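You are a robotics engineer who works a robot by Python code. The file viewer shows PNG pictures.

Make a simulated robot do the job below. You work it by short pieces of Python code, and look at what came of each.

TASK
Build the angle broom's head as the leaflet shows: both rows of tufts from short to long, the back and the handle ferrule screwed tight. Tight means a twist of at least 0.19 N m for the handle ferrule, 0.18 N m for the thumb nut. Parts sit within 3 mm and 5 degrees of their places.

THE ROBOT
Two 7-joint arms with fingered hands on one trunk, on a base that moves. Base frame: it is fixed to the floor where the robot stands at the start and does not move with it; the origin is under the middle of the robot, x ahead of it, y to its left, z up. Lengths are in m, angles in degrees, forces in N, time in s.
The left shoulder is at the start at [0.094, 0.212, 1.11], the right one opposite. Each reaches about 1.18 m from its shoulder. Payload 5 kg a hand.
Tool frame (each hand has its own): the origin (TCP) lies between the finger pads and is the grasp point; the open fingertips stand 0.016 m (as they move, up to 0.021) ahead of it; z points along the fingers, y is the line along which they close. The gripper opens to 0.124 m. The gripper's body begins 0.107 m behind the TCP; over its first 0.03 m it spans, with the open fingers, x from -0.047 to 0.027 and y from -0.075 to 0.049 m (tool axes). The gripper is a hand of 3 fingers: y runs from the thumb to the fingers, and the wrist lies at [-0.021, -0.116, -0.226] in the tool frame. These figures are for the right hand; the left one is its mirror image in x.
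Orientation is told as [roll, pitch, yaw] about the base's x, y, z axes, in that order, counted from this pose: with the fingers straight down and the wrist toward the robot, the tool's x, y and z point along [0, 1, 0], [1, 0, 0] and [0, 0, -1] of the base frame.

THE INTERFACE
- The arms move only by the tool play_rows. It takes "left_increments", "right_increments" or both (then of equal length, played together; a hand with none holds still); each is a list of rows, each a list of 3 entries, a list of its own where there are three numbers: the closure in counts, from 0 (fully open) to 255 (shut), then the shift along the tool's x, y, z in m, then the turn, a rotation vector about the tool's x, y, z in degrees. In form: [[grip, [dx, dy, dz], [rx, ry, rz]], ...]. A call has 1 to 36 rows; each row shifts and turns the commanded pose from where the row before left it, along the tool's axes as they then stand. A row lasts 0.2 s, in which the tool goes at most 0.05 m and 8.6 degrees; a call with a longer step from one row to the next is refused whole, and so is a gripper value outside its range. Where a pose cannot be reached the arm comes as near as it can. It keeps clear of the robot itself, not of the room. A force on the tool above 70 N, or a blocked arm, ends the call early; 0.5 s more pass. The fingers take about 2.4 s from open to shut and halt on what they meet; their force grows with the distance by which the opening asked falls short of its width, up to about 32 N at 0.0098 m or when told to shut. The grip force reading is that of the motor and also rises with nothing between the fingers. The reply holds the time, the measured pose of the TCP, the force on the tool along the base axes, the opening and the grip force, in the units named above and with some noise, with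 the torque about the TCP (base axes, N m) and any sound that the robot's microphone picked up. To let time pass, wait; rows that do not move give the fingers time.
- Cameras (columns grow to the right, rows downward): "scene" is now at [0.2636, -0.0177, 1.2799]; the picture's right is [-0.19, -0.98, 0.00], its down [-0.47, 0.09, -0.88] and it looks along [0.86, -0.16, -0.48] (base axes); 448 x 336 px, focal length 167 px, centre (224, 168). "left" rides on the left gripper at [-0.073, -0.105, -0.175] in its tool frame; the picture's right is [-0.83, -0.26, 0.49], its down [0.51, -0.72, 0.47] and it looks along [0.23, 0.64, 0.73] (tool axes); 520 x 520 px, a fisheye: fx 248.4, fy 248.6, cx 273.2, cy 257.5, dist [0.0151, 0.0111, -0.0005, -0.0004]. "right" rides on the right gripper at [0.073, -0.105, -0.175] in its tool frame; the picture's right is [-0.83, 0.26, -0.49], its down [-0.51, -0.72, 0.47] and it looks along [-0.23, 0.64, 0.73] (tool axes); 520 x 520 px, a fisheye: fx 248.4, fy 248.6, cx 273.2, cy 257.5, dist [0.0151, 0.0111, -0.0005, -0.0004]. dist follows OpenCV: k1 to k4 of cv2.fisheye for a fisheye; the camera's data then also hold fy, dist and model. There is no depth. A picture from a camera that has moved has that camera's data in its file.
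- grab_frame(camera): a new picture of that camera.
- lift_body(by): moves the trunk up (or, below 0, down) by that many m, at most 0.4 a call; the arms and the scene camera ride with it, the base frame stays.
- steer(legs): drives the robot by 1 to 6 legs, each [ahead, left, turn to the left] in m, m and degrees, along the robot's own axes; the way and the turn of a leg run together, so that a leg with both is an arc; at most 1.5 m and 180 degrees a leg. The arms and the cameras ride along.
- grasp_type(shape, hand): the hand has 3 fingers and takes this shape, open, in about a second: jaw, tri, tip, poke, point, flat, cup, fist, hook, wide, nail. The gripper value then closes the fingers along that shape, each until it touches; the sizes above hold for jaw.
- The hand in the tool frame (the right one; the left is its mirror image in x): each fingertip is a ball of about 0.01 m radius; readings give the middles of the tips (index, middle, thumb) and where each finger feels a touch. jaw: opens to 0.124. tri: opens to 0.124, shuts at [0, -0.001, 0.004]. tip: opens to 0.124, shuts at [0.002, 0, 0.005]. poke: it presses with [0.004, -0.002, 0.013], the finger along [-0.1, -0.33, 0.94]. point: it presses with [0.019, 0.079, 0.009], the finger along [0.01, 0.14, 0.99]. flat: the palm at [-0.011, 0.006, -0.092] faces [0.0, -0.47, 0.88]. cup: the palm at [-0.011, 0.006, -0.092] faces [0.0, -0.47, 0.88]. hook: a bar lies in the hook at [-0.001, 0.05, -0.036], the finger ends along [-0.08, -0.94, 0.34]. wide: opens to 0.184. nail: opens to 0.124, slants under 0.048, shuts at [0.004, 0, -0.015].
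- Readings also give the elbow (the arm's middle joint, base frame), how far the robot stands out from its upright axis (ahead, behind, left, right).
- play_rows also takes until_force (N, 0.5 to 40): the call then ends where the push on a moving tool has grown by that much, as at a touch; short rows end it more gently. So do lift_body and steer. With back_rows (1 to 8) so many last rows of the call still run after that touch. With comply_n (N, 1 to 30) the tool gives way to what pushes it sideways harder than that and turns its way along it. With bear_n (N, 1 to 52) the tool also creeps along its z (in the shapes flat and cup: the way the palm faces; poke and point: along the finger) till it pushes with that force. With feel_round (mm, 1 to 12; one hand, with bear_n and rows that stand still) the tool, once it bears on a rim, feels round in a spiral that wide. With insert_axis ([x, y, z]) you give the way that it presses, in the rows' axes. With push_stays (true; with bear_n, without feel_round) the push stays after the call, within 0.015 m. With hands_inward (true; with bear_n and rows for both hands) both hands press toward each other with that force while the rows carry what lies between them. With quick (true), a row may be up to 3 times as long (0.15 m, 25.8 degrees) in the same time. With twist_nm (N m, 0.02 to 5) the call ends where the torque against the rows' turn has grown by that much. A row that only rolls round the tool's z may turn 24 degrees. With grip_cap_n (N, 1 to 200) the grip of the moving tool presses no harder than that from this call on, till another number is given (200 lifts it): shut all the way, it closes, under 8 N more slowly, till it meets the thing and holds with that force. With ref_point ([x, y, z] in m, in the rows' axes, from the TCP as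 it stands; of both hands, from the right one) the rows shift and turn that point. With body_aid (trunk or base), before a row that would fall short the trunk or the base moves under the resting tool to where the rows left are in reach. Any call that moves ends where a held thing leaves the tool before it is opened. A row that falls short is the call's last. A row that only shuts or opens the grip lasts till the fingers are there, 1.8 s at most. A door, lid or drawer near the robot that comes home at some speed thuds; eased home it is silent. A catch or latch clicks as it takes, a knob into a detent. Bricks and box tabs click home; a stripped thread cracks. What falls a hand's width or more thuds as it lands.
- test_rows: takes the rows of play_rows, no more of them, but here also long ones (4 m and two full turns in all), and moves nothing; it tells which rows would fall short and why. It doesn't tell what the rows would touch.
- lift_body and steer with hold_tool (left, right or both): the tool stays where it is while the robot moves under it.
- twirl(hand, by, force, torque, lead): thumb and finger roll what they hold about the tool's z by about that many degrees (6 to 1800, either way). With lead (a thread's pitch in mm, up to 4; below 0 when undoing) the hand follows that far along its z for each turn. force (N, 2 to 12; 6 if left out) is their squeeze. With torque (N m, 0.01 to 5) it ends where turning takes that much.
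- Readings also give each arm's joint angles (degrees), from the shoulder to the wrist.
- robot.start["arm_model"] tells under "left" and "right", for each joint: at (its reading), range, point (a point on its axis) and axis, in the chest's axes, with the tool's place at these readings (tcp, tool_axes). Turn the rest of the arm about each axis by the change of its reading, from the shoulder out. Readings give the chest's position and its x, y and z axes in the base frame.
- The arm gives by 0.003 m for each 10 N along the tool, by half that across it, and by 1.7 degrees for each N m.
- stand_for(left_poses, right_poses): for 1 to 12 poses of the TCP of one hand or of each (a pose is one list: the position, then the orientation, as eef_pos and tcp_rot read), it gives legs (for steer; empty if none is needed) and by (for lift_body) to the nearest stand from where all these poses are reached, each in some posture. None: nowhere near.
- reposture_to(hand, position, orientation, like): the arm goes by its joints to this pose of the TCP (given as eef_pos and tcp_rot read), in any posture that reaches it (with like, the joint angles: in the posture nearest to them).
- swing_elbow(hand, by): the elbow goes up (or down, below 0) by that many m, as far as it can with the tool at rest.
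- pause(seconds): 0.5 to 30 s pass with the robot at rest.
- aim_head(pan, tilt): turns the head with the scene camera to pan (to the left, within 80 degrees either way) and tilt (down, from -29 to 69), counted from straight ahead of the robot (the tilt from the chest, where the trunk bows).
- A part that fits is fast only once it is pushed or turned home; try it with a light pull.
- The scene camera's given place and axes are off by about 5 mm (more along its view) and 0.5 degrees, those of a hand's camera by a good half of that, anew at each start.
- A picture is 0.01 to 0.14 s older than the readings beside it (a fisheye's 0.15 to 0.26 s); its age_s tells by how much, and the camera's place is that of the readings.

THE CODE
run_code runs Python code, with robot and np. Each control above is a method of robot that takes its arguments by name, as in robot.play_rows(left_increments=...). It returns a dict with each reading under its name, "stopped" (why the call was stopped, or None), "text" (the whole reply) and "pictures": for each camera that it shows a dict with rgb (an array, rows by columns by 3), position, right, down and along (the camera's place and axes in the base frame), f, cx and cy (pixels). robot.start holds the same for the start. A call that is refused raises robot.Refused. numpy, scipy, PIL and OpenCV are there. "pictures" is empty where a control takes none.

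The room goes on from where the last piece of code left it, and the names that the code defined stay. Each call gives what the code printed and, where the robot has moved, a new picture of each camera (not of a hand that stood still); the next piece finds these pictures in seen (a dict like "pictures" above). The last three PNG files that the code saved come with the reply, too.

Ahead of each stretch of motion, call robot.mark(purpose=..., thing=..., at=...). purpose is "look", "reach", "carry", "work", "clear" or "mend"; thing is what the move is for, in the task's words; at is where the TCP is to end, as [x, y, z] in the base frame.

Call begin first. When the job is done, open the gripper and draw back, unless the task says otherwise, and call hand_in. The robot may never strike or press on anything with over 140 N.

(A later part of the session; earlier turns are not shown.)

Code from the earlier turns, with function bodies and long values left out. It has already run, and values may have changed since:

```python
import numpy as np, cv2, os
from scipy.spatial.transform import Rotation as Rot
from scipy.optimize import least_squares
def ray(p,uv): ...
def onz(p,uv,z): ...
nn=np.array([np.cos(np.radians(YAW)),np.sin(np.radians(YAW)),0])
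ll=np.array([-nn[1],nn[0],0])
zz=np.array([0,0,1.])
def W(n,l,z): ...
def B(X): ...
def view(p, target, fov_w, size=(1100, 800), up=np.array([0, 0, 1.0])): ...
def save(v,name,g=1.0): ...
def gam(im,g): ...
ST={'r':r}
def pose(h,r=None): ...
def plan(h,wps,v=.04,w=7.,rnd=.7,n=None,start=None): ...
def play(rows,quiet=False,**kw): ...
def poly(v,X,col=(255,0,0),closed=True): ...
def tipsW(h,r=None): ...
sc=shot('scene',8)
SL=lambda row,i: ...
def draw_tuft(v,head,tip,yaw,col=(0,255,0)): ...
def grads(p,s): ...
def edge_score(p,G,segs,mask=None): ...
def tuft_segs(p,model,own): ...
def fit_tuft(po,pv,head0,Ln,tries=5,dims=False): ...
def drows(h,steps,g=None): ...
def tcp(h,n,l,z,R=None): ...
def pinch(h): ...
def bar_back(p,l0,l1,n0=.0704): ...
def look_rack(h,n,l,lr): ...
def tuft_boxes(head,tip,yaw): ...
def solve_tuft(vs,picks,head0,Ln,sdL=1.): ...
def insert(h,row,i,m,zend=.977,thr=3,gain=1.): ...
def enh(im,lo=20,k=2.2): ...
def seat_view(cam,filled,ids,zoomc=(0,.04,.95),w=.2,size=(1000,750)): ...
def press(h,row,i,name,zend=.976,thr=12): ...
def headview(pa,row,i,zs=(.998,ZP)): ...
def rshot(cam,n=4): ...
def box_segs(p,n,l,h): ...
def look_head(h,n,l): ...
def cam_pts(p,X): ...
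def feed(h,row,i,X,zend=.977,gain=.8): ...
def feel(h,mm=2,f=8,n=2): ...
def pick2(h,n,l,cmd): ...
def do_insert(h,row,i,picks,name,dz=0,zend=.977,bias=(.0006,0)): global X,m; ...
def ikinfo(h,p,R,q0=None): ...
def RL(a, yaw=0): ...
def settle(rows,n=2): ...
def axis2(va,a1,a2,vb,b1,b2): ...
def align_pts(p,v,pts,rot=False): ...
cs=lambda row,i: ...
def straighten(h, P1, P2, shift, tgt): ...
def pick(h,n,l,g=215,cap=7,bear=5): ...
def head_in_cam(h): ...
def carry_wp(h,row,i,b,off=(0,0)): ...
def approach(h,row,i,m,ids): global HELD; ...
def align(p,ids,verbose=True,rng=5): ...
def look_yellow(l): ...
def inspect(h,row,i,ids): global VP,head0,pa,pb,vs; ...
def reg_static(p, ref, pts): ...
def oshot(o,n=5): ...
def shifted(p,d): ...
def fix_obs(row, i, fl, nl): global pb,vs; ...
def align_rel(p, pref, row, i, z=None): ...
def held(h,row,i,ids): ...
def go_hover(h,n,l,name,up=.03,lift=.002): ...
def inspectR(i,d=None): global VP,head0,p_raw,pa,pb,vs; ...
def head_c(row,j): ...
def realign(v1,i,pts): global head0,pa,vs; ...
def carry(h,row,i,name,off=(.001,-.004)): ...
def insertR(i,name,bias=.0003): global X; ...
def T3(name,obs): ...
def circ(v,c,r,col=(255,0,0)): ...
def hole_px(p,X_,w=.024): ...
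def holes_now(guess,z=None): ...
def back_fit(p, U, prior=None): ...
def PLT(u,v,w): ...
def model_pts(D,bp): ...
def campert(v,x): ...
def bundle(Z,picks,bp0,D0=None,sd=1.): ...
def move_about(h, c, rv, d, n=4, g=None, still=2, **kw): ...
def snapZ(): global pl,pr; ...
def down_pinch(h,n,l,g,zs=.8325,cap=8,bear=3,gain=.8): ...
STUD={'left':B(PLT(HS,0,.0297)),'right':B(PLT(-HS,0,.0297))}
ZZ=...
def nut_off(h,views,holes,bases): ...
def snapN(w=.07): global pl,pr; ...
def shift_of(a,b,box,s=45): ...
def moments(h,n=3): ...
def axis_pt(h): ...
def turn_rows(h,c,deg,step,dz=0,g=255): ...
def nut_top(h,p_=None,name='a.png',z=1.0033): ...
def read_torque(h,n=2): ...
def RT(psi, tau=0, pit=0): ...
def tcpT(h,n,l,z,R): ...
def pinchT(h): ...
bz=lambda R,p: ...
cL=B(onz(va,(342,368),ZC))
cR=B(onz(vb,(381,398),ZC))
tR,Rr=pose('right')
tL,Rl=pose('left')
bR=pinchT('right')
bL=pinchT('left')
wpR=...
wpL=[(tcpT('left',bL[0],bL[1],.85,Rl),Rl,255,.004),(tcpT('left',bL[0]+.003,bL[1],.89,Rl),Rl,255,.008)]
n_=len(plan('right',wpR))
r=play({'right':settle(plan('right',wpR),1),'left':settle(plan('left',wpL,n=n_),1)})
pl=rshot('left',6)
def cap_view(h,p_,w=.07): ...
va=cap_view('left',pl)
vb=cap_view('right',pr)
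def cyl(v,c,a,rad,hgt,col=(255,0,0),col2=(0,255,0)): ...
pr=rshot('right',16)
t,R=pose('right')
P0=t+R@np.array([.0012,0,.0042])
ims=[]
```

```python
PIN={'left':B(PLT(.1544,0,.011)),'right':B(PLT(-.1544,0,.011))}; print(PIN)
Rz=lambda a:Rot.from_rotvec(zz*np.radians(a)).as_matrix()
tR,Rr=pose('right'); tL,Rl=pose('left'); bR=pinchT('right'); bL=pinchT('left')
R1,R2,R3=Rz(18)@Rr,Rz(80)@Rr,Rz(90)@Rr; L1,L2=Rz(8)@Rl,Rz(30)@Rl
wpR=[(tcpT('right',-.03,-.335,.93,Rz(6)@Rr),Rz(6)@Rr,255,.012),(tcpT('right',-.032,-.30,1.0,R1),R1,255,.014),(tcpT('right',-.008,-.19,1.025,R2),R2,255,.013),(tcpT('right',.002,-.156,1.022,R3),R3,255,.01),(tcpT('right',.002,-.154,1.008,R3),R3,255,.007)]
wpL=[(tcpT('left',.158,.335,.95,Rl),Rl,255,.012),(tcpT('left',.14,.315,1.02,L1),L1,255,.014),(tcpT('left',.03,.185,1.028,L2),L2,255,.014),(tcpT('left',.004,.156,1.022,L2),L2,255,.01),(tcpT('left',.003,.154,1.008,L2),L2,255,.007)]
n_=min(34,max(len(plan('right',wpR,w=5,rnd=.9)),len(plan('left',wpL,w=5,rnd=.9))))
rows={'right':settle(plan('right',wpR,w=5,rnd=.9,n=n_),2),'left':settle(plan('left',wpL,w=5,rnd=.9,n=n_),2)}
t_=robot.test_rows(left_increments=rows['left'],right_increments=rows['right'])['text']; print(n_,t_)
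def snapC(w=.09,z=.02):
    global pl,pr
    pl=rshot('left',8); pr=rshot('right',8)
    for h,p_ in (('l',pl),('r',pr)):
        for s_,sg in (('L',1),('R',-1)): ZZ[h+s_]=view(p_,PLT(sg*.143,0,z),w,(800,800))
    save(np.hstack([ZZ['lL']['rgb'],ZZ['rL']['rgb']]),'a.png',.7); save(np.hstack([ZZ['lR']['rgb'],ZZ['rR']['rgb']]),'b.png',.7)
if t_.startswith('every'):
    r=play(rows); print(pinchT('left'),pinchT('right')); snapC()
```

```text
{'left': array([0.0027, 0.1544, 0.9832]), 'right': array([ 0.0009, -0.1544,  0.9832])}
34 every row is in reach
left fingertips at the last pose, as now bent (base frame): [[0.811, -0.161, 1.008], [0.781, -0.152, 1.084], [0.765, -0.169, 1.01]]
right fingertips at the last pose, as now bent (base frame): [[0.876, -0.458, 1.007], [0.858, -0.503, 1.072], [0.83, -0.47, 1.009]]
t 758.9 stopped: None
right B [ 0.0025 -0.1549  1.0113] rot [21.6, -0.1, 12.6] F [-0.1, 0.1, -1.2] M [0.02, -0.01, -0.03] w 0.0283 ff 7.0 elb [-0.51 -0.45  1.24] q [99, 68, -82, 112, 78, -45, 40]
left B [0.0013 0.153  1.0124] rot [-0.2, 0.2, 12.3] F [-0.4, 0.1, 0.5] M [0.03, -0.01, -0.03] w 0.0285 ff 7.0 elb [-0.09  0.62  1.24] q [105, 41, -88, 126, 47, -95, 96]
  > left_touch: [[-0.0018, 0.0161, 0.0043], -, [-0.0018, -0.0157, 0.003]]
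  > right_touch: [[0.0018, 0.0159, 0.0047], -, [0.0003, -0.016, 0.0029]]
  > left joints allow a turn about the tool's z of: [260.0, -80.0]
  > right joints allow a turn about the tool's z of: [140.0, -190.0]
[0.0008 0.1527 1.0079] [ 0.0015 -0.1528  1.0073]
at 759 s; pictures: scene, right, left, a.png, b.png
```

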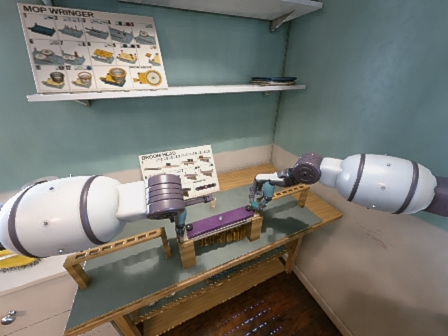

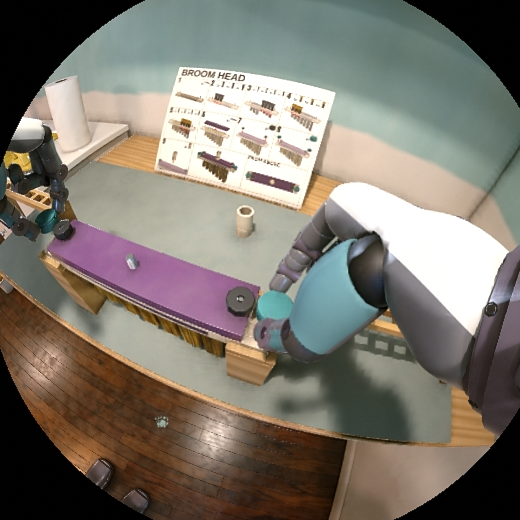

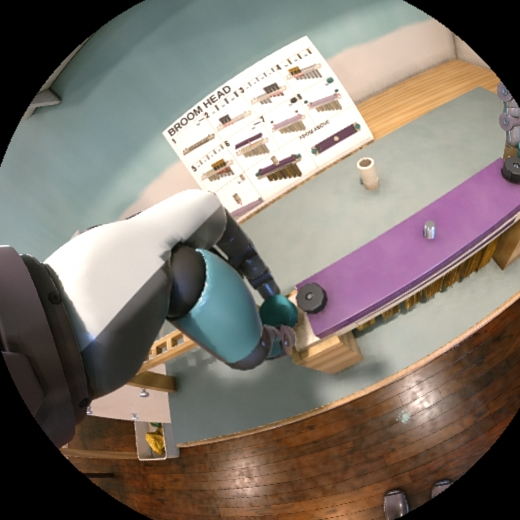

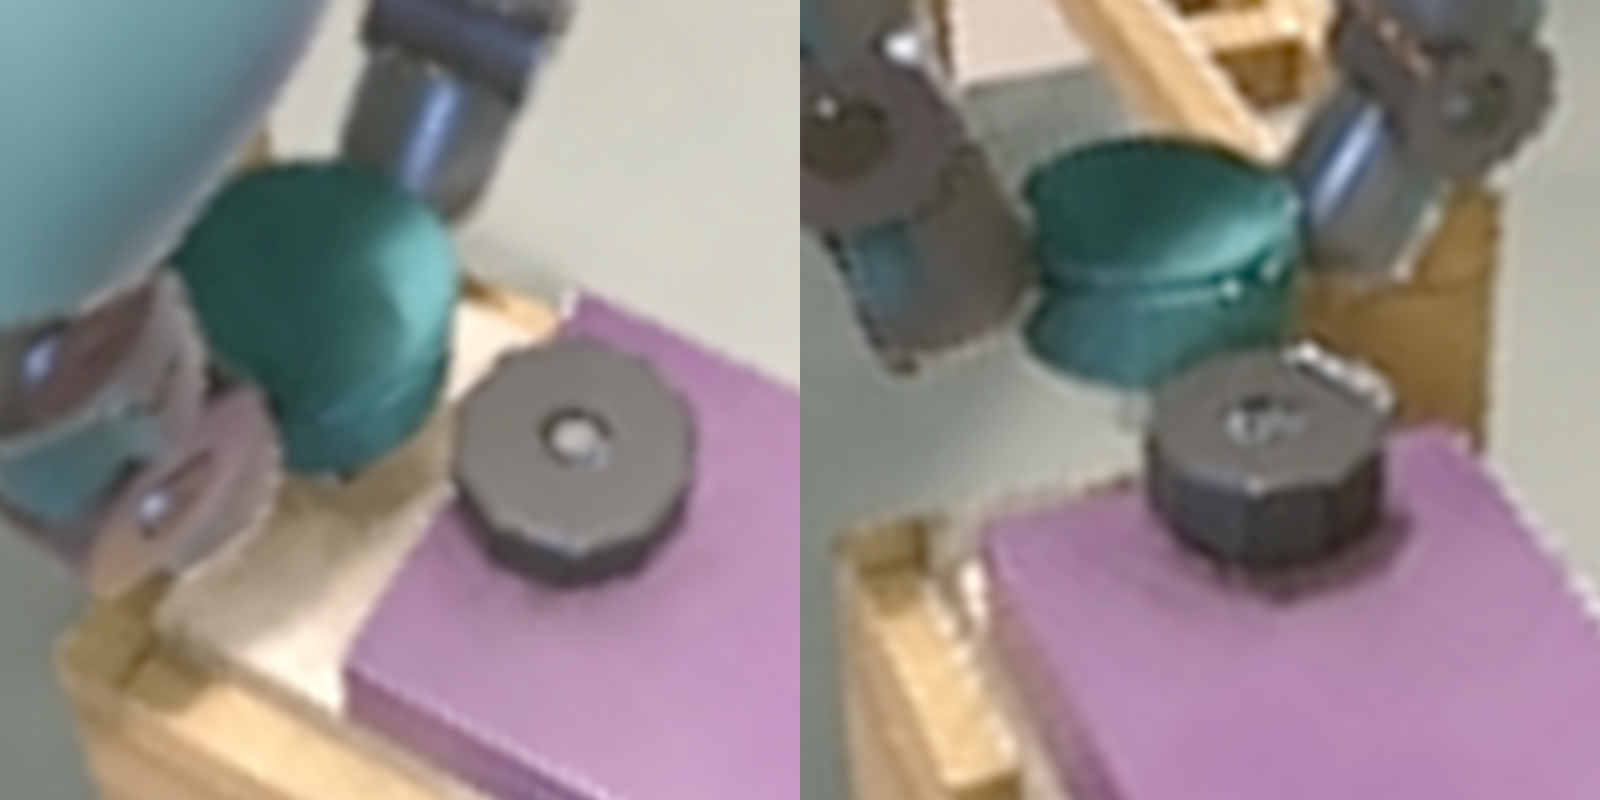

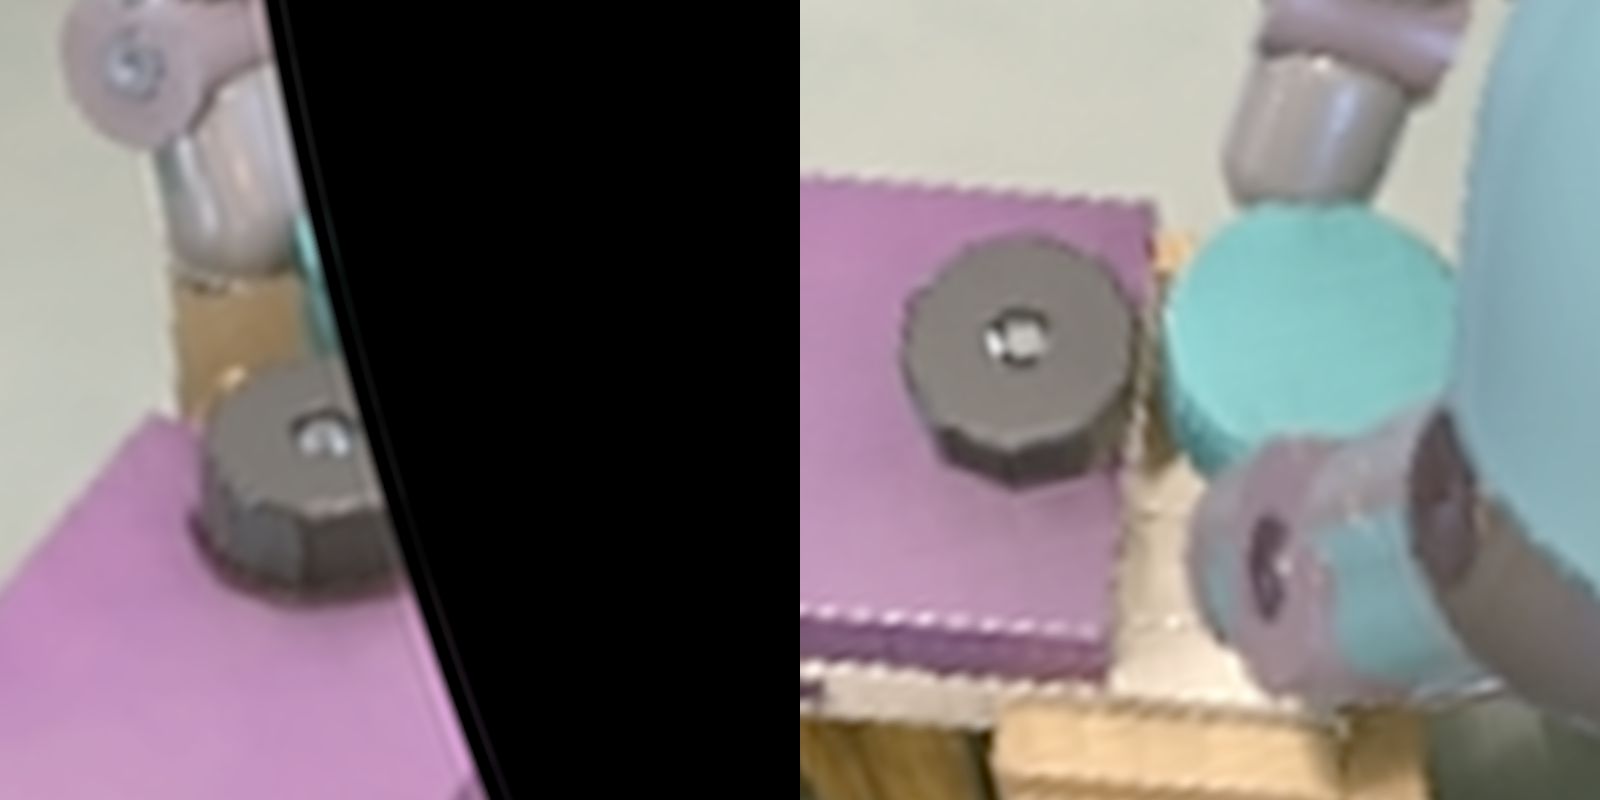

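```python
ZNT=1.0033
def fit_cap(h,obs,z0,sz=1.0):
    # obs: (view, nut hole px, top rim px, bottom rim px)
    S=W(STUD[h][0],STUD[h][1],ZNT); vs_=[]
    for v,hu,tp,bt in obs:
        d=onz(v,hu,ZNT)-S; print(' cam offset',(B(d+W(0,0,0))*1000).round(1)); vs_.append((dict(v,position=v['position']-d),np.array(tp,float),np.array(bt,float)))
    def un(x): return W(PIN[h][0]+x[0]*1e-3,PIN[h][1]+x[1]*1e-3,z0+x[2]*1e-3),Rot.from_rotvec(np.radians(x[3])*nn+np.radians(x[4])*ll).apply(zz),.016+x[5]*1e-3,.0143+x[6]*1e-3
    def f(x):
        c,a,rad,hg=un(x); out=[]
        for v,tp,bt in vs_:
            for pts,cc in ((tp,c),(bt,c-a*hg)):
                if len(pts)==0: continue
                d=ray(v,pts); X_=v['position']+d*(((cc-v['position'])@a)/(d@a))[:,None]; out+=list((np.linalg.norm(X_-cc,axis=1)-rad)/.0004)
        return np.array(out+[x[2]/sz,x[3]/5,x[4]/5,x[5]/.3,x[6]/1.])
    o=least_squares(f,np.zeros(7)); c,a,rad,hg=un(o.x); print(h,'res',f(o.x).round(1)); print(' top minus pin',o.x[:2].round(1),'z',B(c)[2].round(4),'tilt n,l',o.x[3:5].round(1),'r,h',round(rad,4),round(hg,4),'bottom minus pin',((B(c-a*hg)-PIN[h])*1000).round(1))
    ims=[]
    for v,_,_ in vs_: v=dict(v); v['rgb']=gam(v['rgb'],.7); cyl(v,c,a,rad,hg); ims.append(v['rgb'])
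    return c,a,np.hstack(ims)
cl_,al_,imL=fit_cap('left',[(ZZ['lL'],(576,436),[(215,190),(300,160),(380,180),(440,230),(458,285),(443,342),(400,383),(330,400)],[(440,410),(400,452),(340,477)]),(ZZ['rL'],(462,420),[(222,195),(270,152),(350,136),(440,155),(495,200),(470,248),(400,270),(310,268),(250,248)],[(225,335),(270,372),(340,390)])],pinchT('left')[2]+.0035)
cr_,ar_,imR=fit_cap('right',[(ZZ['rR'],(221,338),[(365,320),(380,270),(430,217),(520,200),(600,218),(655,265),(377,385),(410,420),(460,443)],[(385,440),(415,475)])],pinchT('right')[2]+.002,.7)
save(imL,'a.png'); save(imR,'b.png')
for h in ('left','right'): print(h,B(axis_pt(h)))
```

```text
cam offset [-0.4 -1.6  0. ]
 cam offset [-0.9 -1.7  0. ]
left res [ 1.   0.3 -2.8 -2.9 -1.6  0.5  2.   1.5 -0.2  0.8  2.3 -2.  -1.4  1.2  0.7  2.   0.8 -1.1 -1.4 -0.7 -1.8 -1.   0.4  2.1  0.1  0.4 -2.5  0.3]
 top minus pin [-1.8 -1.2] z 1.0135 tilt n,l [0.6 2.2] r,h 0.0152 0.0146 bottom minus pin [-2.4 -1.  15.7]
 cam offset [ 0.  -0.6  0. ]
right res [-0.2 -0.1  0.9 -1.1 -0.3  0.8  0.8  0.4 -0.5  0.1 -0.7 -0.  -0.8  0.5 -0.1 -0.6]
 top minus pin [ 1.7 -0.1] z 1.0093 tilt n,l [-4.1  2.7] r,h 0.016 0.0137 bottom minus pin [ 1.1 -1.1 12.4]
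left [0.0015 0.1512 1.0088]
right [ 0.0024 -0.1526  1.0082]
at 759 s; pictures: a.png, b.png
```

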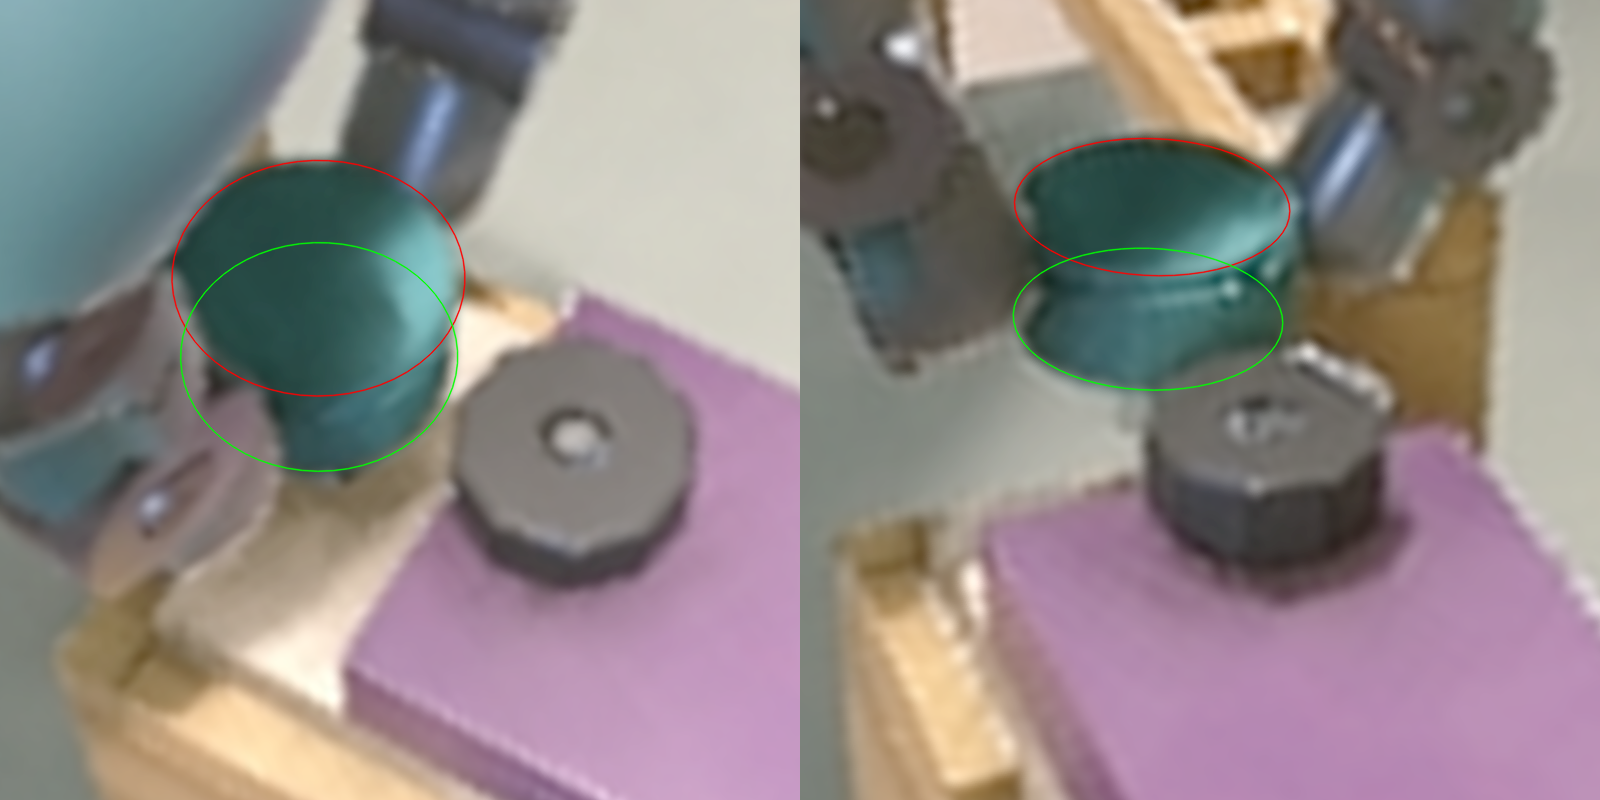

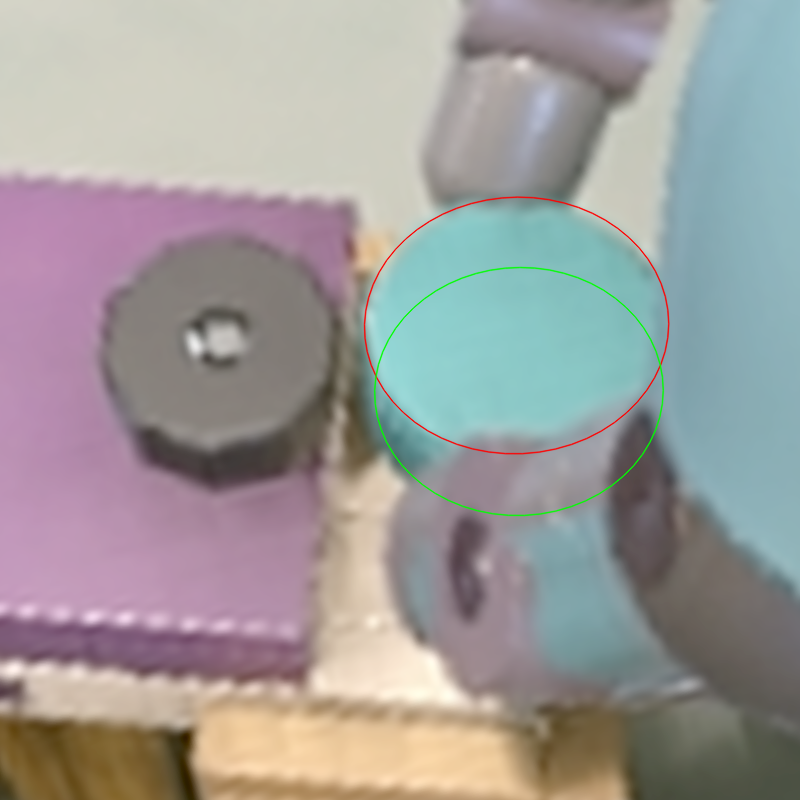

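```python
import inspect
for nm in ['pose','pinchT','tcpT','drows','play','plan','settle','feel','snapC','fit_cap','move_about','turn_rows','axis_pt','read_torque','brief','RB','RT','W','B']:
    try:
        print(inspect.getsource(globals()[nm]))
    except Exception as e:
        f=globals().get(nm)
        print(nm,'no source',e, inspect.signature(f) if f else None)
print(ST['r']['text'])
```

```text
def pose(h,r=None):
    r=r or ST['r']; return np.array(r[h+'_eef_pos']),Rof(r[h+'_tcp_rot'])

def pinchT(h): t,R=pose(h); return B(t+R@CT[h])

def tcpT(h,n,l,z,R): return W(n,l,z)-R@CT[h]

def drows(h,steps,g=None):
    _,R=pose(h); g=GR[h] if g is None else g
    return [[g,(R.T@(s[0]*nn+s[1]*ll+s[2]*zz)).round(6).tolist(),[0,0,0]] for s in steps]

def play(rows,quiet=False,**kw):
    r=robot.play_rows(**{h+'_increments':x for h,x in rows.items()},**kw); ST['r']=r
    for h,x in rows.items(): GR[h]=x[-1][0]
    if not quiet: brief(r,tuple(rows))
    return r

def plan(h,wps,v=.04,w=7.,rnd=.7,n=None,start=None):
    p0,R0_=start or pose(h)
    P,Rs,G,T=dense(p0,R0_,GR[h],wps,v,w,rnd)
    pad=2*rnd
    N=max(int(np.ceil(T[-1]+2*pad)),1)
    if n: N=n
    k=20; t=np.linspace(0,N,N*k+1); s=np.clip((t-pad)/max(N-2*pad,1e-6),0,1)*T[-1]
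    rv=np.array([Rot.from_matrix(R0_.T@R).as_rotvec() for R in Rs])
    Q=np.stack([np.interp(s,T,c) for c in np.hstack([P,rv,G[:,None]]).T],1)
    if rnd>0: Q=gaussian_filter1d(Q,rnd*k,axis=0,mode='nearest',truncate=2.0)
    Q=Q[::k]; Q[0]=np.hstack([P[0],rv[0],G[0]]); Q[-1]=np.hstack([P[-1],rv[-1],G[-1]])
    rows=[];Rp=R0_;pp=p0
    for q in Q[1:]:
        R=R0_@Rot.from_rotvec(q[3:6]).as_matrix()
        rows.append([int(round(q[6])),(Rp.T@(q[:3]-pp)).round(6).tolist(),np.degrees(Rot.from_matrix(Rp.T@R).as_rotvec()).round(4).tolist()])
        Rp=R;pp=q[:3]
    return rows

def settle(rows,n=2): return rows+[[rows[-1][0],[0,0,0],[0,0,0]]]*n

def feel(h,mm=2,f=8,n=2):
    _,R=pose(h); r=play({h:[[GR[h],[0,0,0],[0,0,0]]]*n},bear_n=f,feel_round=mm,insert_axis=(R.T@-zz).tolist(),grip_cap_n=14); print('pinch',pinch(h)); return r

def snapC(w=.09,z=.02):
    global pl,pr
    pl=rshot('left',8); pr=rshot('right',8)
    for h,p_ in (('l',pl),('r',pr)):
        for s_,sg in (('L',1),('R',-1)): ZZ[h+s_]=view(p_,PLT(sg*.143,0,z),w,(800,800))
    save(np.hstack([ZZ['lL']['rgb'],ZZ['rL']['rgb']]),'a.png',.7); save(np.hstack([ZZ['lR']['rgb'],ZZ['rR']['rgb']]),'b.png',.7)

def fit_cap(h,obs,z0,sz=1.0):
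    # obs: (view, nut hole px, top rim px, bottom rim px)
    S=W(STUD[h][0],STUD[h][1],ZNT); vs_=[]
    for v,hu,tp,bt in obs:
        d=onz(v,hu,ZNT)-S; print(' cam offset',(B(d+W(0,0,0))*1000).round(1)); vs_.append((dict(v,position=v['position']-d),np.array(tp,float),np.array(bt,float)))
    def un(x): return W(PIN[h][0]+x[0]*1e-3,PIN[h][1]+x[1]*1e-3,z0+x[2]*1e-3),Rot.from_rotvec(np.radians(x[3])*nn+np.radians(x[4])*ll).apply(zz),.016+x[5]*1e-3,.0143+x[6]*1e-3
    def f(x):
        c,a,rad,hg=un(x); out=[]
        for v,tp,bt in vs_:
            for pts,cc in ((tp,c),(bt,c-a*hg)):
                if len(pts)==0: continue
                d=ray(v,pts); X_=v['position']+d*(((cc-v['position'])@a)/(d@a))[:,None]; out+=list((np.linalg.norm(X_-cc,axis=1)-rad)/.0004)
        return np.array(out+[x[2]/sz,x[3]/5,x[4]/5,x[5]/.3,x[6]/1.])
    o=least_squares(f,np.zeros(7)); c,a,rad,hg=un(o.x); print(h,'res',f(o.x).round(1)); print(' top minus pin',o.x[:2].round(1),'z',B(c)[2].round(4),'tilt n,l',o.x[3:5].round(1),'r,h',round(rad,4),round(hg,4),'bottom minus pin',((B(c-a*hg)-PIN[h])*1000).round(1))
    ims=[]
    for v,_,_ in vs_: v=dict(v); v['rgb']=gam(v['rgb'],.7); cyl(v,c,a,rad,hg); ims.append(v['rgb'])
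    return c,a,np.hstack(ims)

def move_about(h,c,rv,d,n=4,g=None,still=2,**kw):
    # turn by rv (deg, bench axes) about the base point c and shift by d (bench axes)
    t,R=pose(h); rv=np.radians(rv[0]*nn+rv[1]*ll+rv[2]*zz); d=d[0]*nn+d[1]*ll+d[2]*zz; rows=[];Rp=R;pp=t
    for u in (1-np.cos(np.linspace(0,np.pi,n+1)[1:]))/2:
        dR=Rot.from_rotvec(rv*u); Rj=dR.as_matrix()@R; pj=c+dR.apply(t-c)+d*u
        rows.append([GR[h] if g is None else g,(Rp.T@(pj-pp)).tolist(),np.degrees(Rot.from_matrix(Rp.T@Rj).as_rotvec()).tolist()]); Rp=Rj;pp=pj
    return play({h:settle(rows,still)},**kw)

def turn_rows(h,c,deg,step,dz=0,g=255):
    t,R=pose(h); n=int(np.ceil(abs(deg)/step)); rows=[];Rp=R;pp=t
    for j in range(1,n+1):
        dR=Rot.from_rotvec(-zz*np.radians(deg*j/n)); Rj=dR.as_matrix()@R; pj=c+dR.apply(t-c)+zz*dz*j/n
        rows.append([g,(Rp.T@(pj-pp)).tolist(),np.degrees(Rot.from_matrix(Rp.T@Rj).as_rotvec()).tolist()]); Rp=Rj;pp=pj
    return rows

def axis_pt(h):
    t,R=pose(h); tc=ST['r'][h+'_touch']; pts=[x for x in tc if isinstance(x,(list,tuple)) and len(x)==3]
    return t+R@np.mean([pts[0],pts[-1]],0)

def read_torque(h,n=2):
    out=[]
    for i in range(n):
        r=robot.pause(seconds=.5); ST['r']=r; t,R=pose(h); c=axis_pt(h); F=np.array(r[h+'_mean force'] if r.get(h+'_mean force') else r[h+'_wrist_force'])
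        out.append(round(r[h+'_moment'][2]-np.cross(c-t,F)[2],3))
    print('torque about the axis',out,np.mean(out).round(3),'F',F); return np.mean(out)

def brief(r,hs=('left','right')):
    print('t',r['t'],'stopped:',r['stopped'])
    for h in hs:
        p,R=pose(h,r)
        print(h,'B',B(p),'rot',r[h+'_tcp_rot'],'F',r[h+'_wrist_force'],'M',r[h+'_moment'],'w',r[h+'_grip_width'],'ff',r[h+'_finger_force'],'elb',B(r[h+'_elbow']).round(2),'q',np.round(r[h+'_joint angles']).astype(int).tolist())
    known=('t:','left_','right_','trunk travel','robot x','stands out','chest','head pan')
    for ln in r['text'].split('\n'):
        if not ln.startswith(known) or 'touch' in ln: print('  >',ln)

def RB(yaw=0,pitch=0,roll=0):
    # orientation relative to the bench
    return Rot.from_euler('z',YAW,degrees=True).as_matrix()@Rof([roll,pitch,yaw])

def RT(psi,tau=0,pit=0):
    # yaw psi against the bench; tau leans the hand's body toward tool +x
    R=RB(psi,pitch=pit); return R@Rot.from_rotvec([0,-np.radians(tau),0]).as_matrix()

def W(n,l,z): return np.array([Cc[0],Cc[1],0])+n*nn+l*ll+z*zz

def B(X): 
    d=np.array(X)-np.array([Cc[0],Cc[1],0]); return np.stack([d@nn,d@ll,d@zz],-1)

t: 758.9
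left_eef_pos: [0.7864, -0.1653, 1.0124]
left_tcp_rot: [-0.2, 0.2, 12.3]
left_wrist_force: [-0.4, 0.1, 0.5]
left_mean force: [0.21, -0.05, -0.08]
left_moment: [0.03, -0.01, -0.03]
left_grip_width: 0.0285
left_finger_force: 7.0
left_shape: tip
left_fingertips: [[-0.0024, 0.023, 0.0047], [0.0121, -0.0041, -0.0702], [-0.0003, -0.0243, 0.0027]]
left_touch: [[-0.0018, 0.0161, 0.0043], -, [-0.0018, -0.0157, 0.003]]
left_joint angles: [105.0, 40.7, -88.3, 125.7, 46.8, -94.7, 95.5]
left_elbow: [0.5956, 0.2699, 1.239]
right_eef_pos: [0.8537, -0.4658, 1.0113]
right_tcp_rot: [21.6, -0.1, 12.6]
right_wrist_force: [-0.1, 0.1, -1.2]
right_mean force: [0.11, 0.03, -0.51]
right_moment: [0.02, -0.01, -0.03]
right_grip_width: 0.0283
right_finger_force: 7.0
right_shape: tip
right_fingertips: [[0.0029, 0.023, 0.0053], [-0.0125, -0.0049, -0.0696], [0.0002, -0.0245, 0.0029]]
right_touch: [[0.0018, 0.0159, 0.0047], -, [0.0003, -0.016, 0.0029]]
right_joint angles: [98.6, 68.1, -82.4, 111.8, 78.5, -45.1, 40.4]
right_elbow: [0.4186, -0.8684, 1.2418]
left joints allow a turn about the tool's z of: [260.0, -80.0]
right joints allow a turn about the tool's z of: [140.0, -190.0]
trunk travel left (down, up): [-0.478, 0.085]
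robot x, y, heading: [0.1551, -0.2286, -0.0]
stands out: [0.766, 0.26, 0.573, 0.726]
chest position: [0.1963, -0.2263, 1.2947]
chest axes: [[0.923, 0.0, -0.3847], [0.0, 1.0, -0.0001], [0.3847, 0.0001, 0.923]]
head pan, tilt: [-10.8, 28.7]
at 759 s; pictures: none, as the robot has not moved
```

```python
snapC(.09,.02)
sc=rshot('scene',4)
save(sc['rgb'],'c.png',.8)
print(pinchT('left'),pinchT('right'))
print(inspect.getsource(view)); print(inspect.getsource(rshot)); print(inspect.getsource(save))
```

```text
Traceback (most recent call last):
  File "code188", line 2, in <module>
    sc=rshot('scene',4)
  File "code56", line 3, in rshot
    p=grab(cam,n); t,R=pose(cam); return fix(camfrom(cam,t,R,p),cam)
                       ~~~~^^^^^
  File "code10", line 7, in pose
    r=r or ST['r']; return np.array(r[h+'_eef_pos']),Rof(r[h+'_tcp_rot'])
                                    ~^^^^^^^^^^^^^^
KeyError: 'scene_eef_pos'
at 759 s; pictures: a.png, b.png
```

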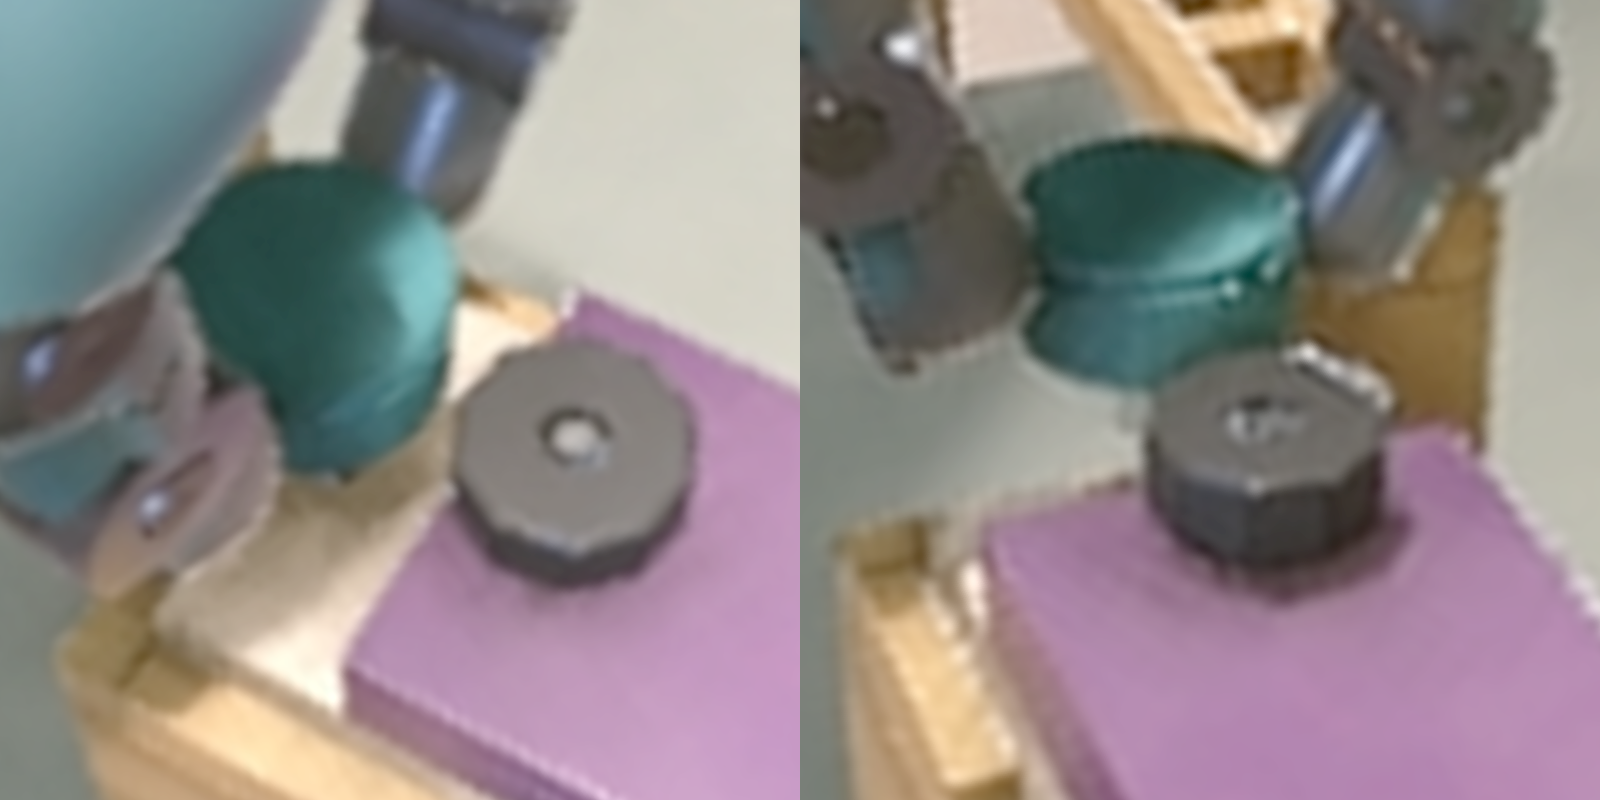

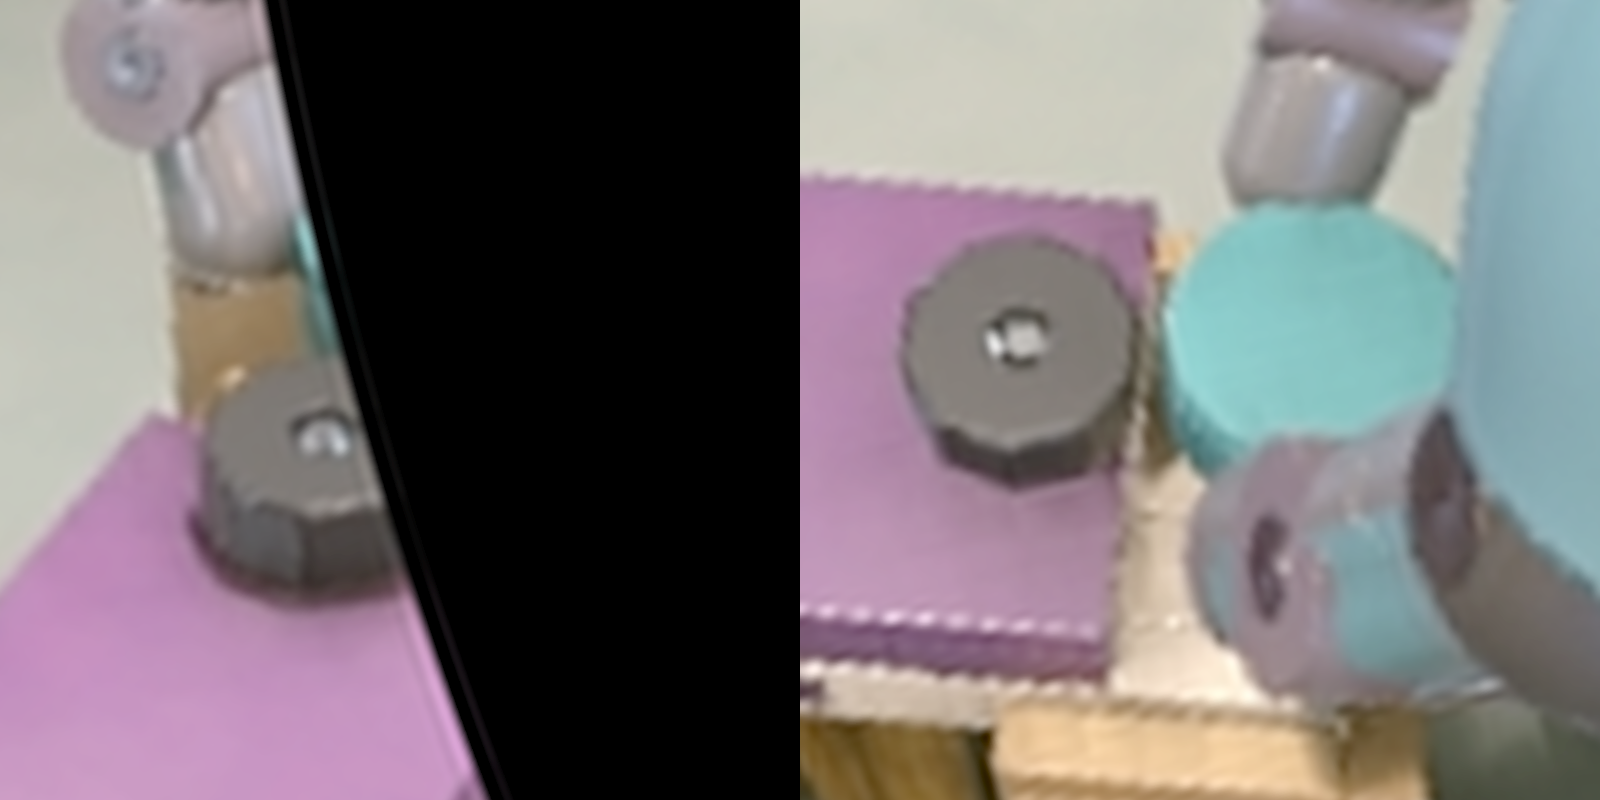

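```python
dl_=np.array([.0020,.0011,-.0110]); dr_=np.array([-.0013,.0005,-.0090])
us=np.diff((1-np.cos(np.linspace(0,np.pi,5)))/2)
robot.mark(purpose='carry',thing='caps',at=(pose('left')[0]+dl_[0]*nn+dl_[1]*ll+dl_[2]*zz).tolist())
r=play({'left':settle(drows('left',[dl_*u for u in us]),2),'right':settle(drows('right',[dr_*u for u in us]),2)},until_force=3)
print(pinchT('left'),pinchT('right'))
snapC(.09,.02)
```

```text
t 760.3 stopped: None
left B [0.0045 0.1543 1.0005] rot [-0.4, -0.2, 12.4] F [-1.0, -0.2, -0.6] M [0.03, 0.02, 0.01] w 0.0285 ff 7.0 elb [-0.09  0.62  1.23] q [104, 41, -89, 126, 45, -94, 96]
right B [ 0.001  -0.1556  1.0017] rot [21.6, -0.1, 12.6] F [0.1, 0.0, 0.3] M [0.04, 0.02, 0.03] w 0.0283 ff 7.1 elb [-0.51 -0.46  1.24] q [98, 68, -83, 112, 78, -44, 41]
  > left_touch: [[-0.0019, 0.0165, 0.0037], -, [-0.0016, -0.0161, 0.0029]]
  > right_touch: [[0.0014, 0.0155, 0.0046], -, [0.0012, -0.0155, 0.0036]]
  > left joints allow a turn about the tool's z of: [260.0, -80.0]
  > right joints allow a turn about the tool's z of: [140.0, -190.0]
[0.0041 0.154  0.996 ] [ 0.     -0.1535  0.9977]
at 760 s; pictures: scene, right, left, a.png, b.png
```

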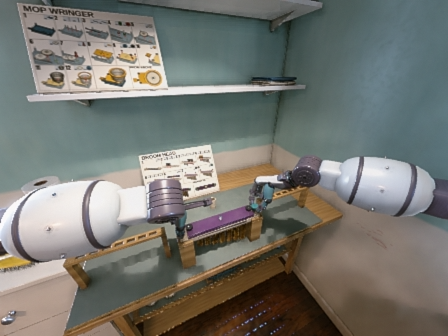

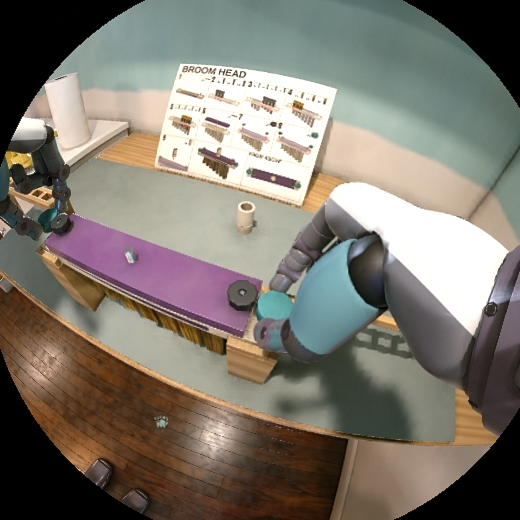

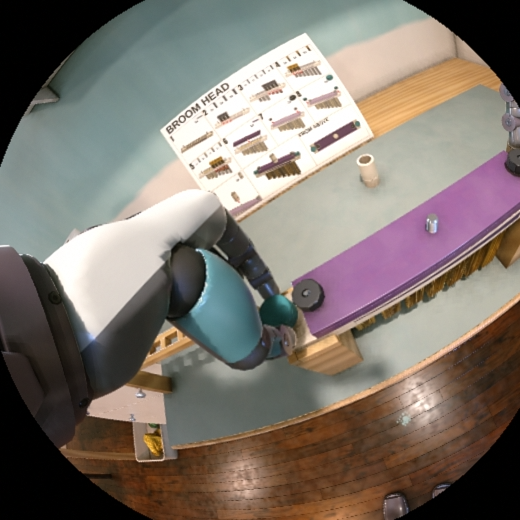

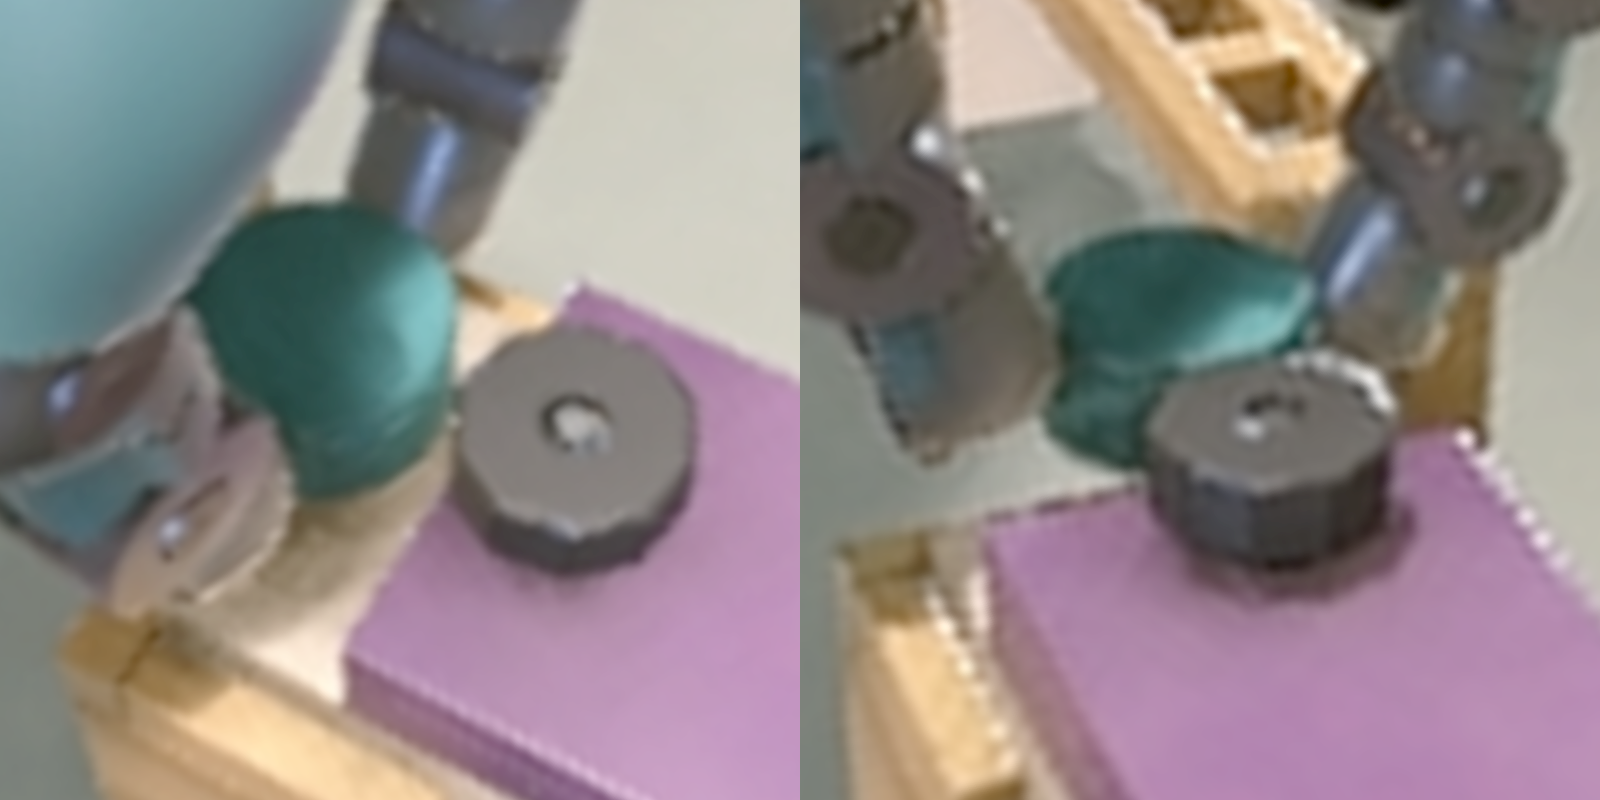

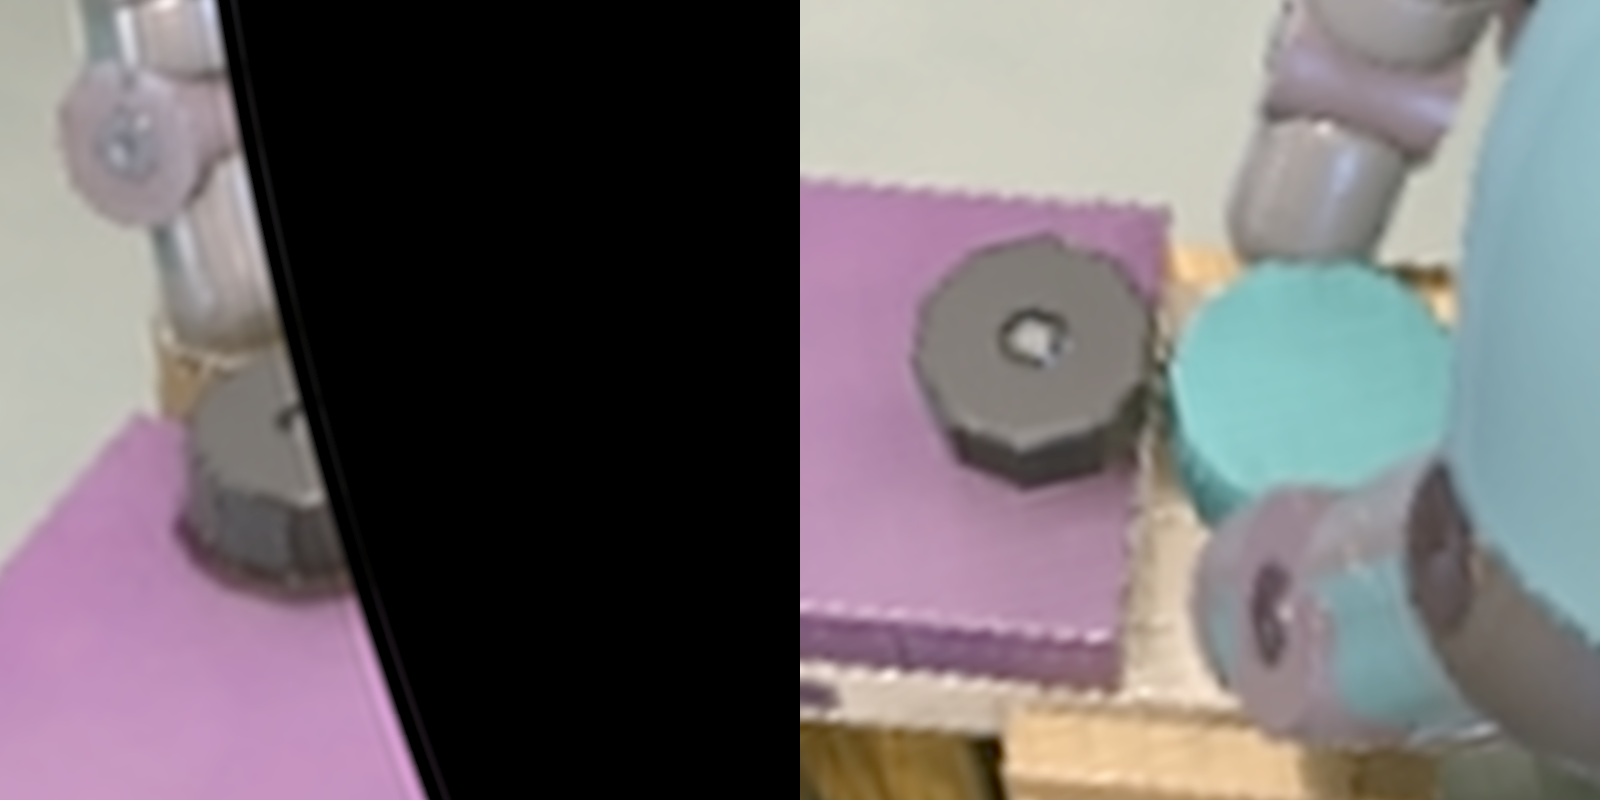

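```python
robot.mark(purpose='carry',thing='left cap',at=(pose('left')[0]-.012*zz).tolist())
r=play({'left':drows('left',[(-.0008,0,-.001)]+[(0,0,-.0015)]*7)},until_force=3.5)
print(pinchT('left'))
snapC(.09,.02)
```

```text
t 762.2 stopped: None
left B [0.0049 0.1544 0.9924] rot [-0.4, -0.2, 12.4] F [0.7, -0.4, 1.4] M [0.01, 0.0, -0.02] w 0.0285 ff 6.9 elb [-0.09  0.62  1.23] q [104, 41, -90, 125, 44, -93, 96]
  > left_touch: [[-0.0024, 0.0149, 0.0029], -, [0.0006, -0.0162, 0.0028]]
  > right_touch: [[0.0019, 0.0166, 0.005], -, [0.0016, -0.0154, 0.0027]]
  > left joints allow a turn about the tool's z of: [260.0, -80.0]
[0.0044 0.154  0.9879]
at 762 s; pictures: scene, left, a.png, b.png
```

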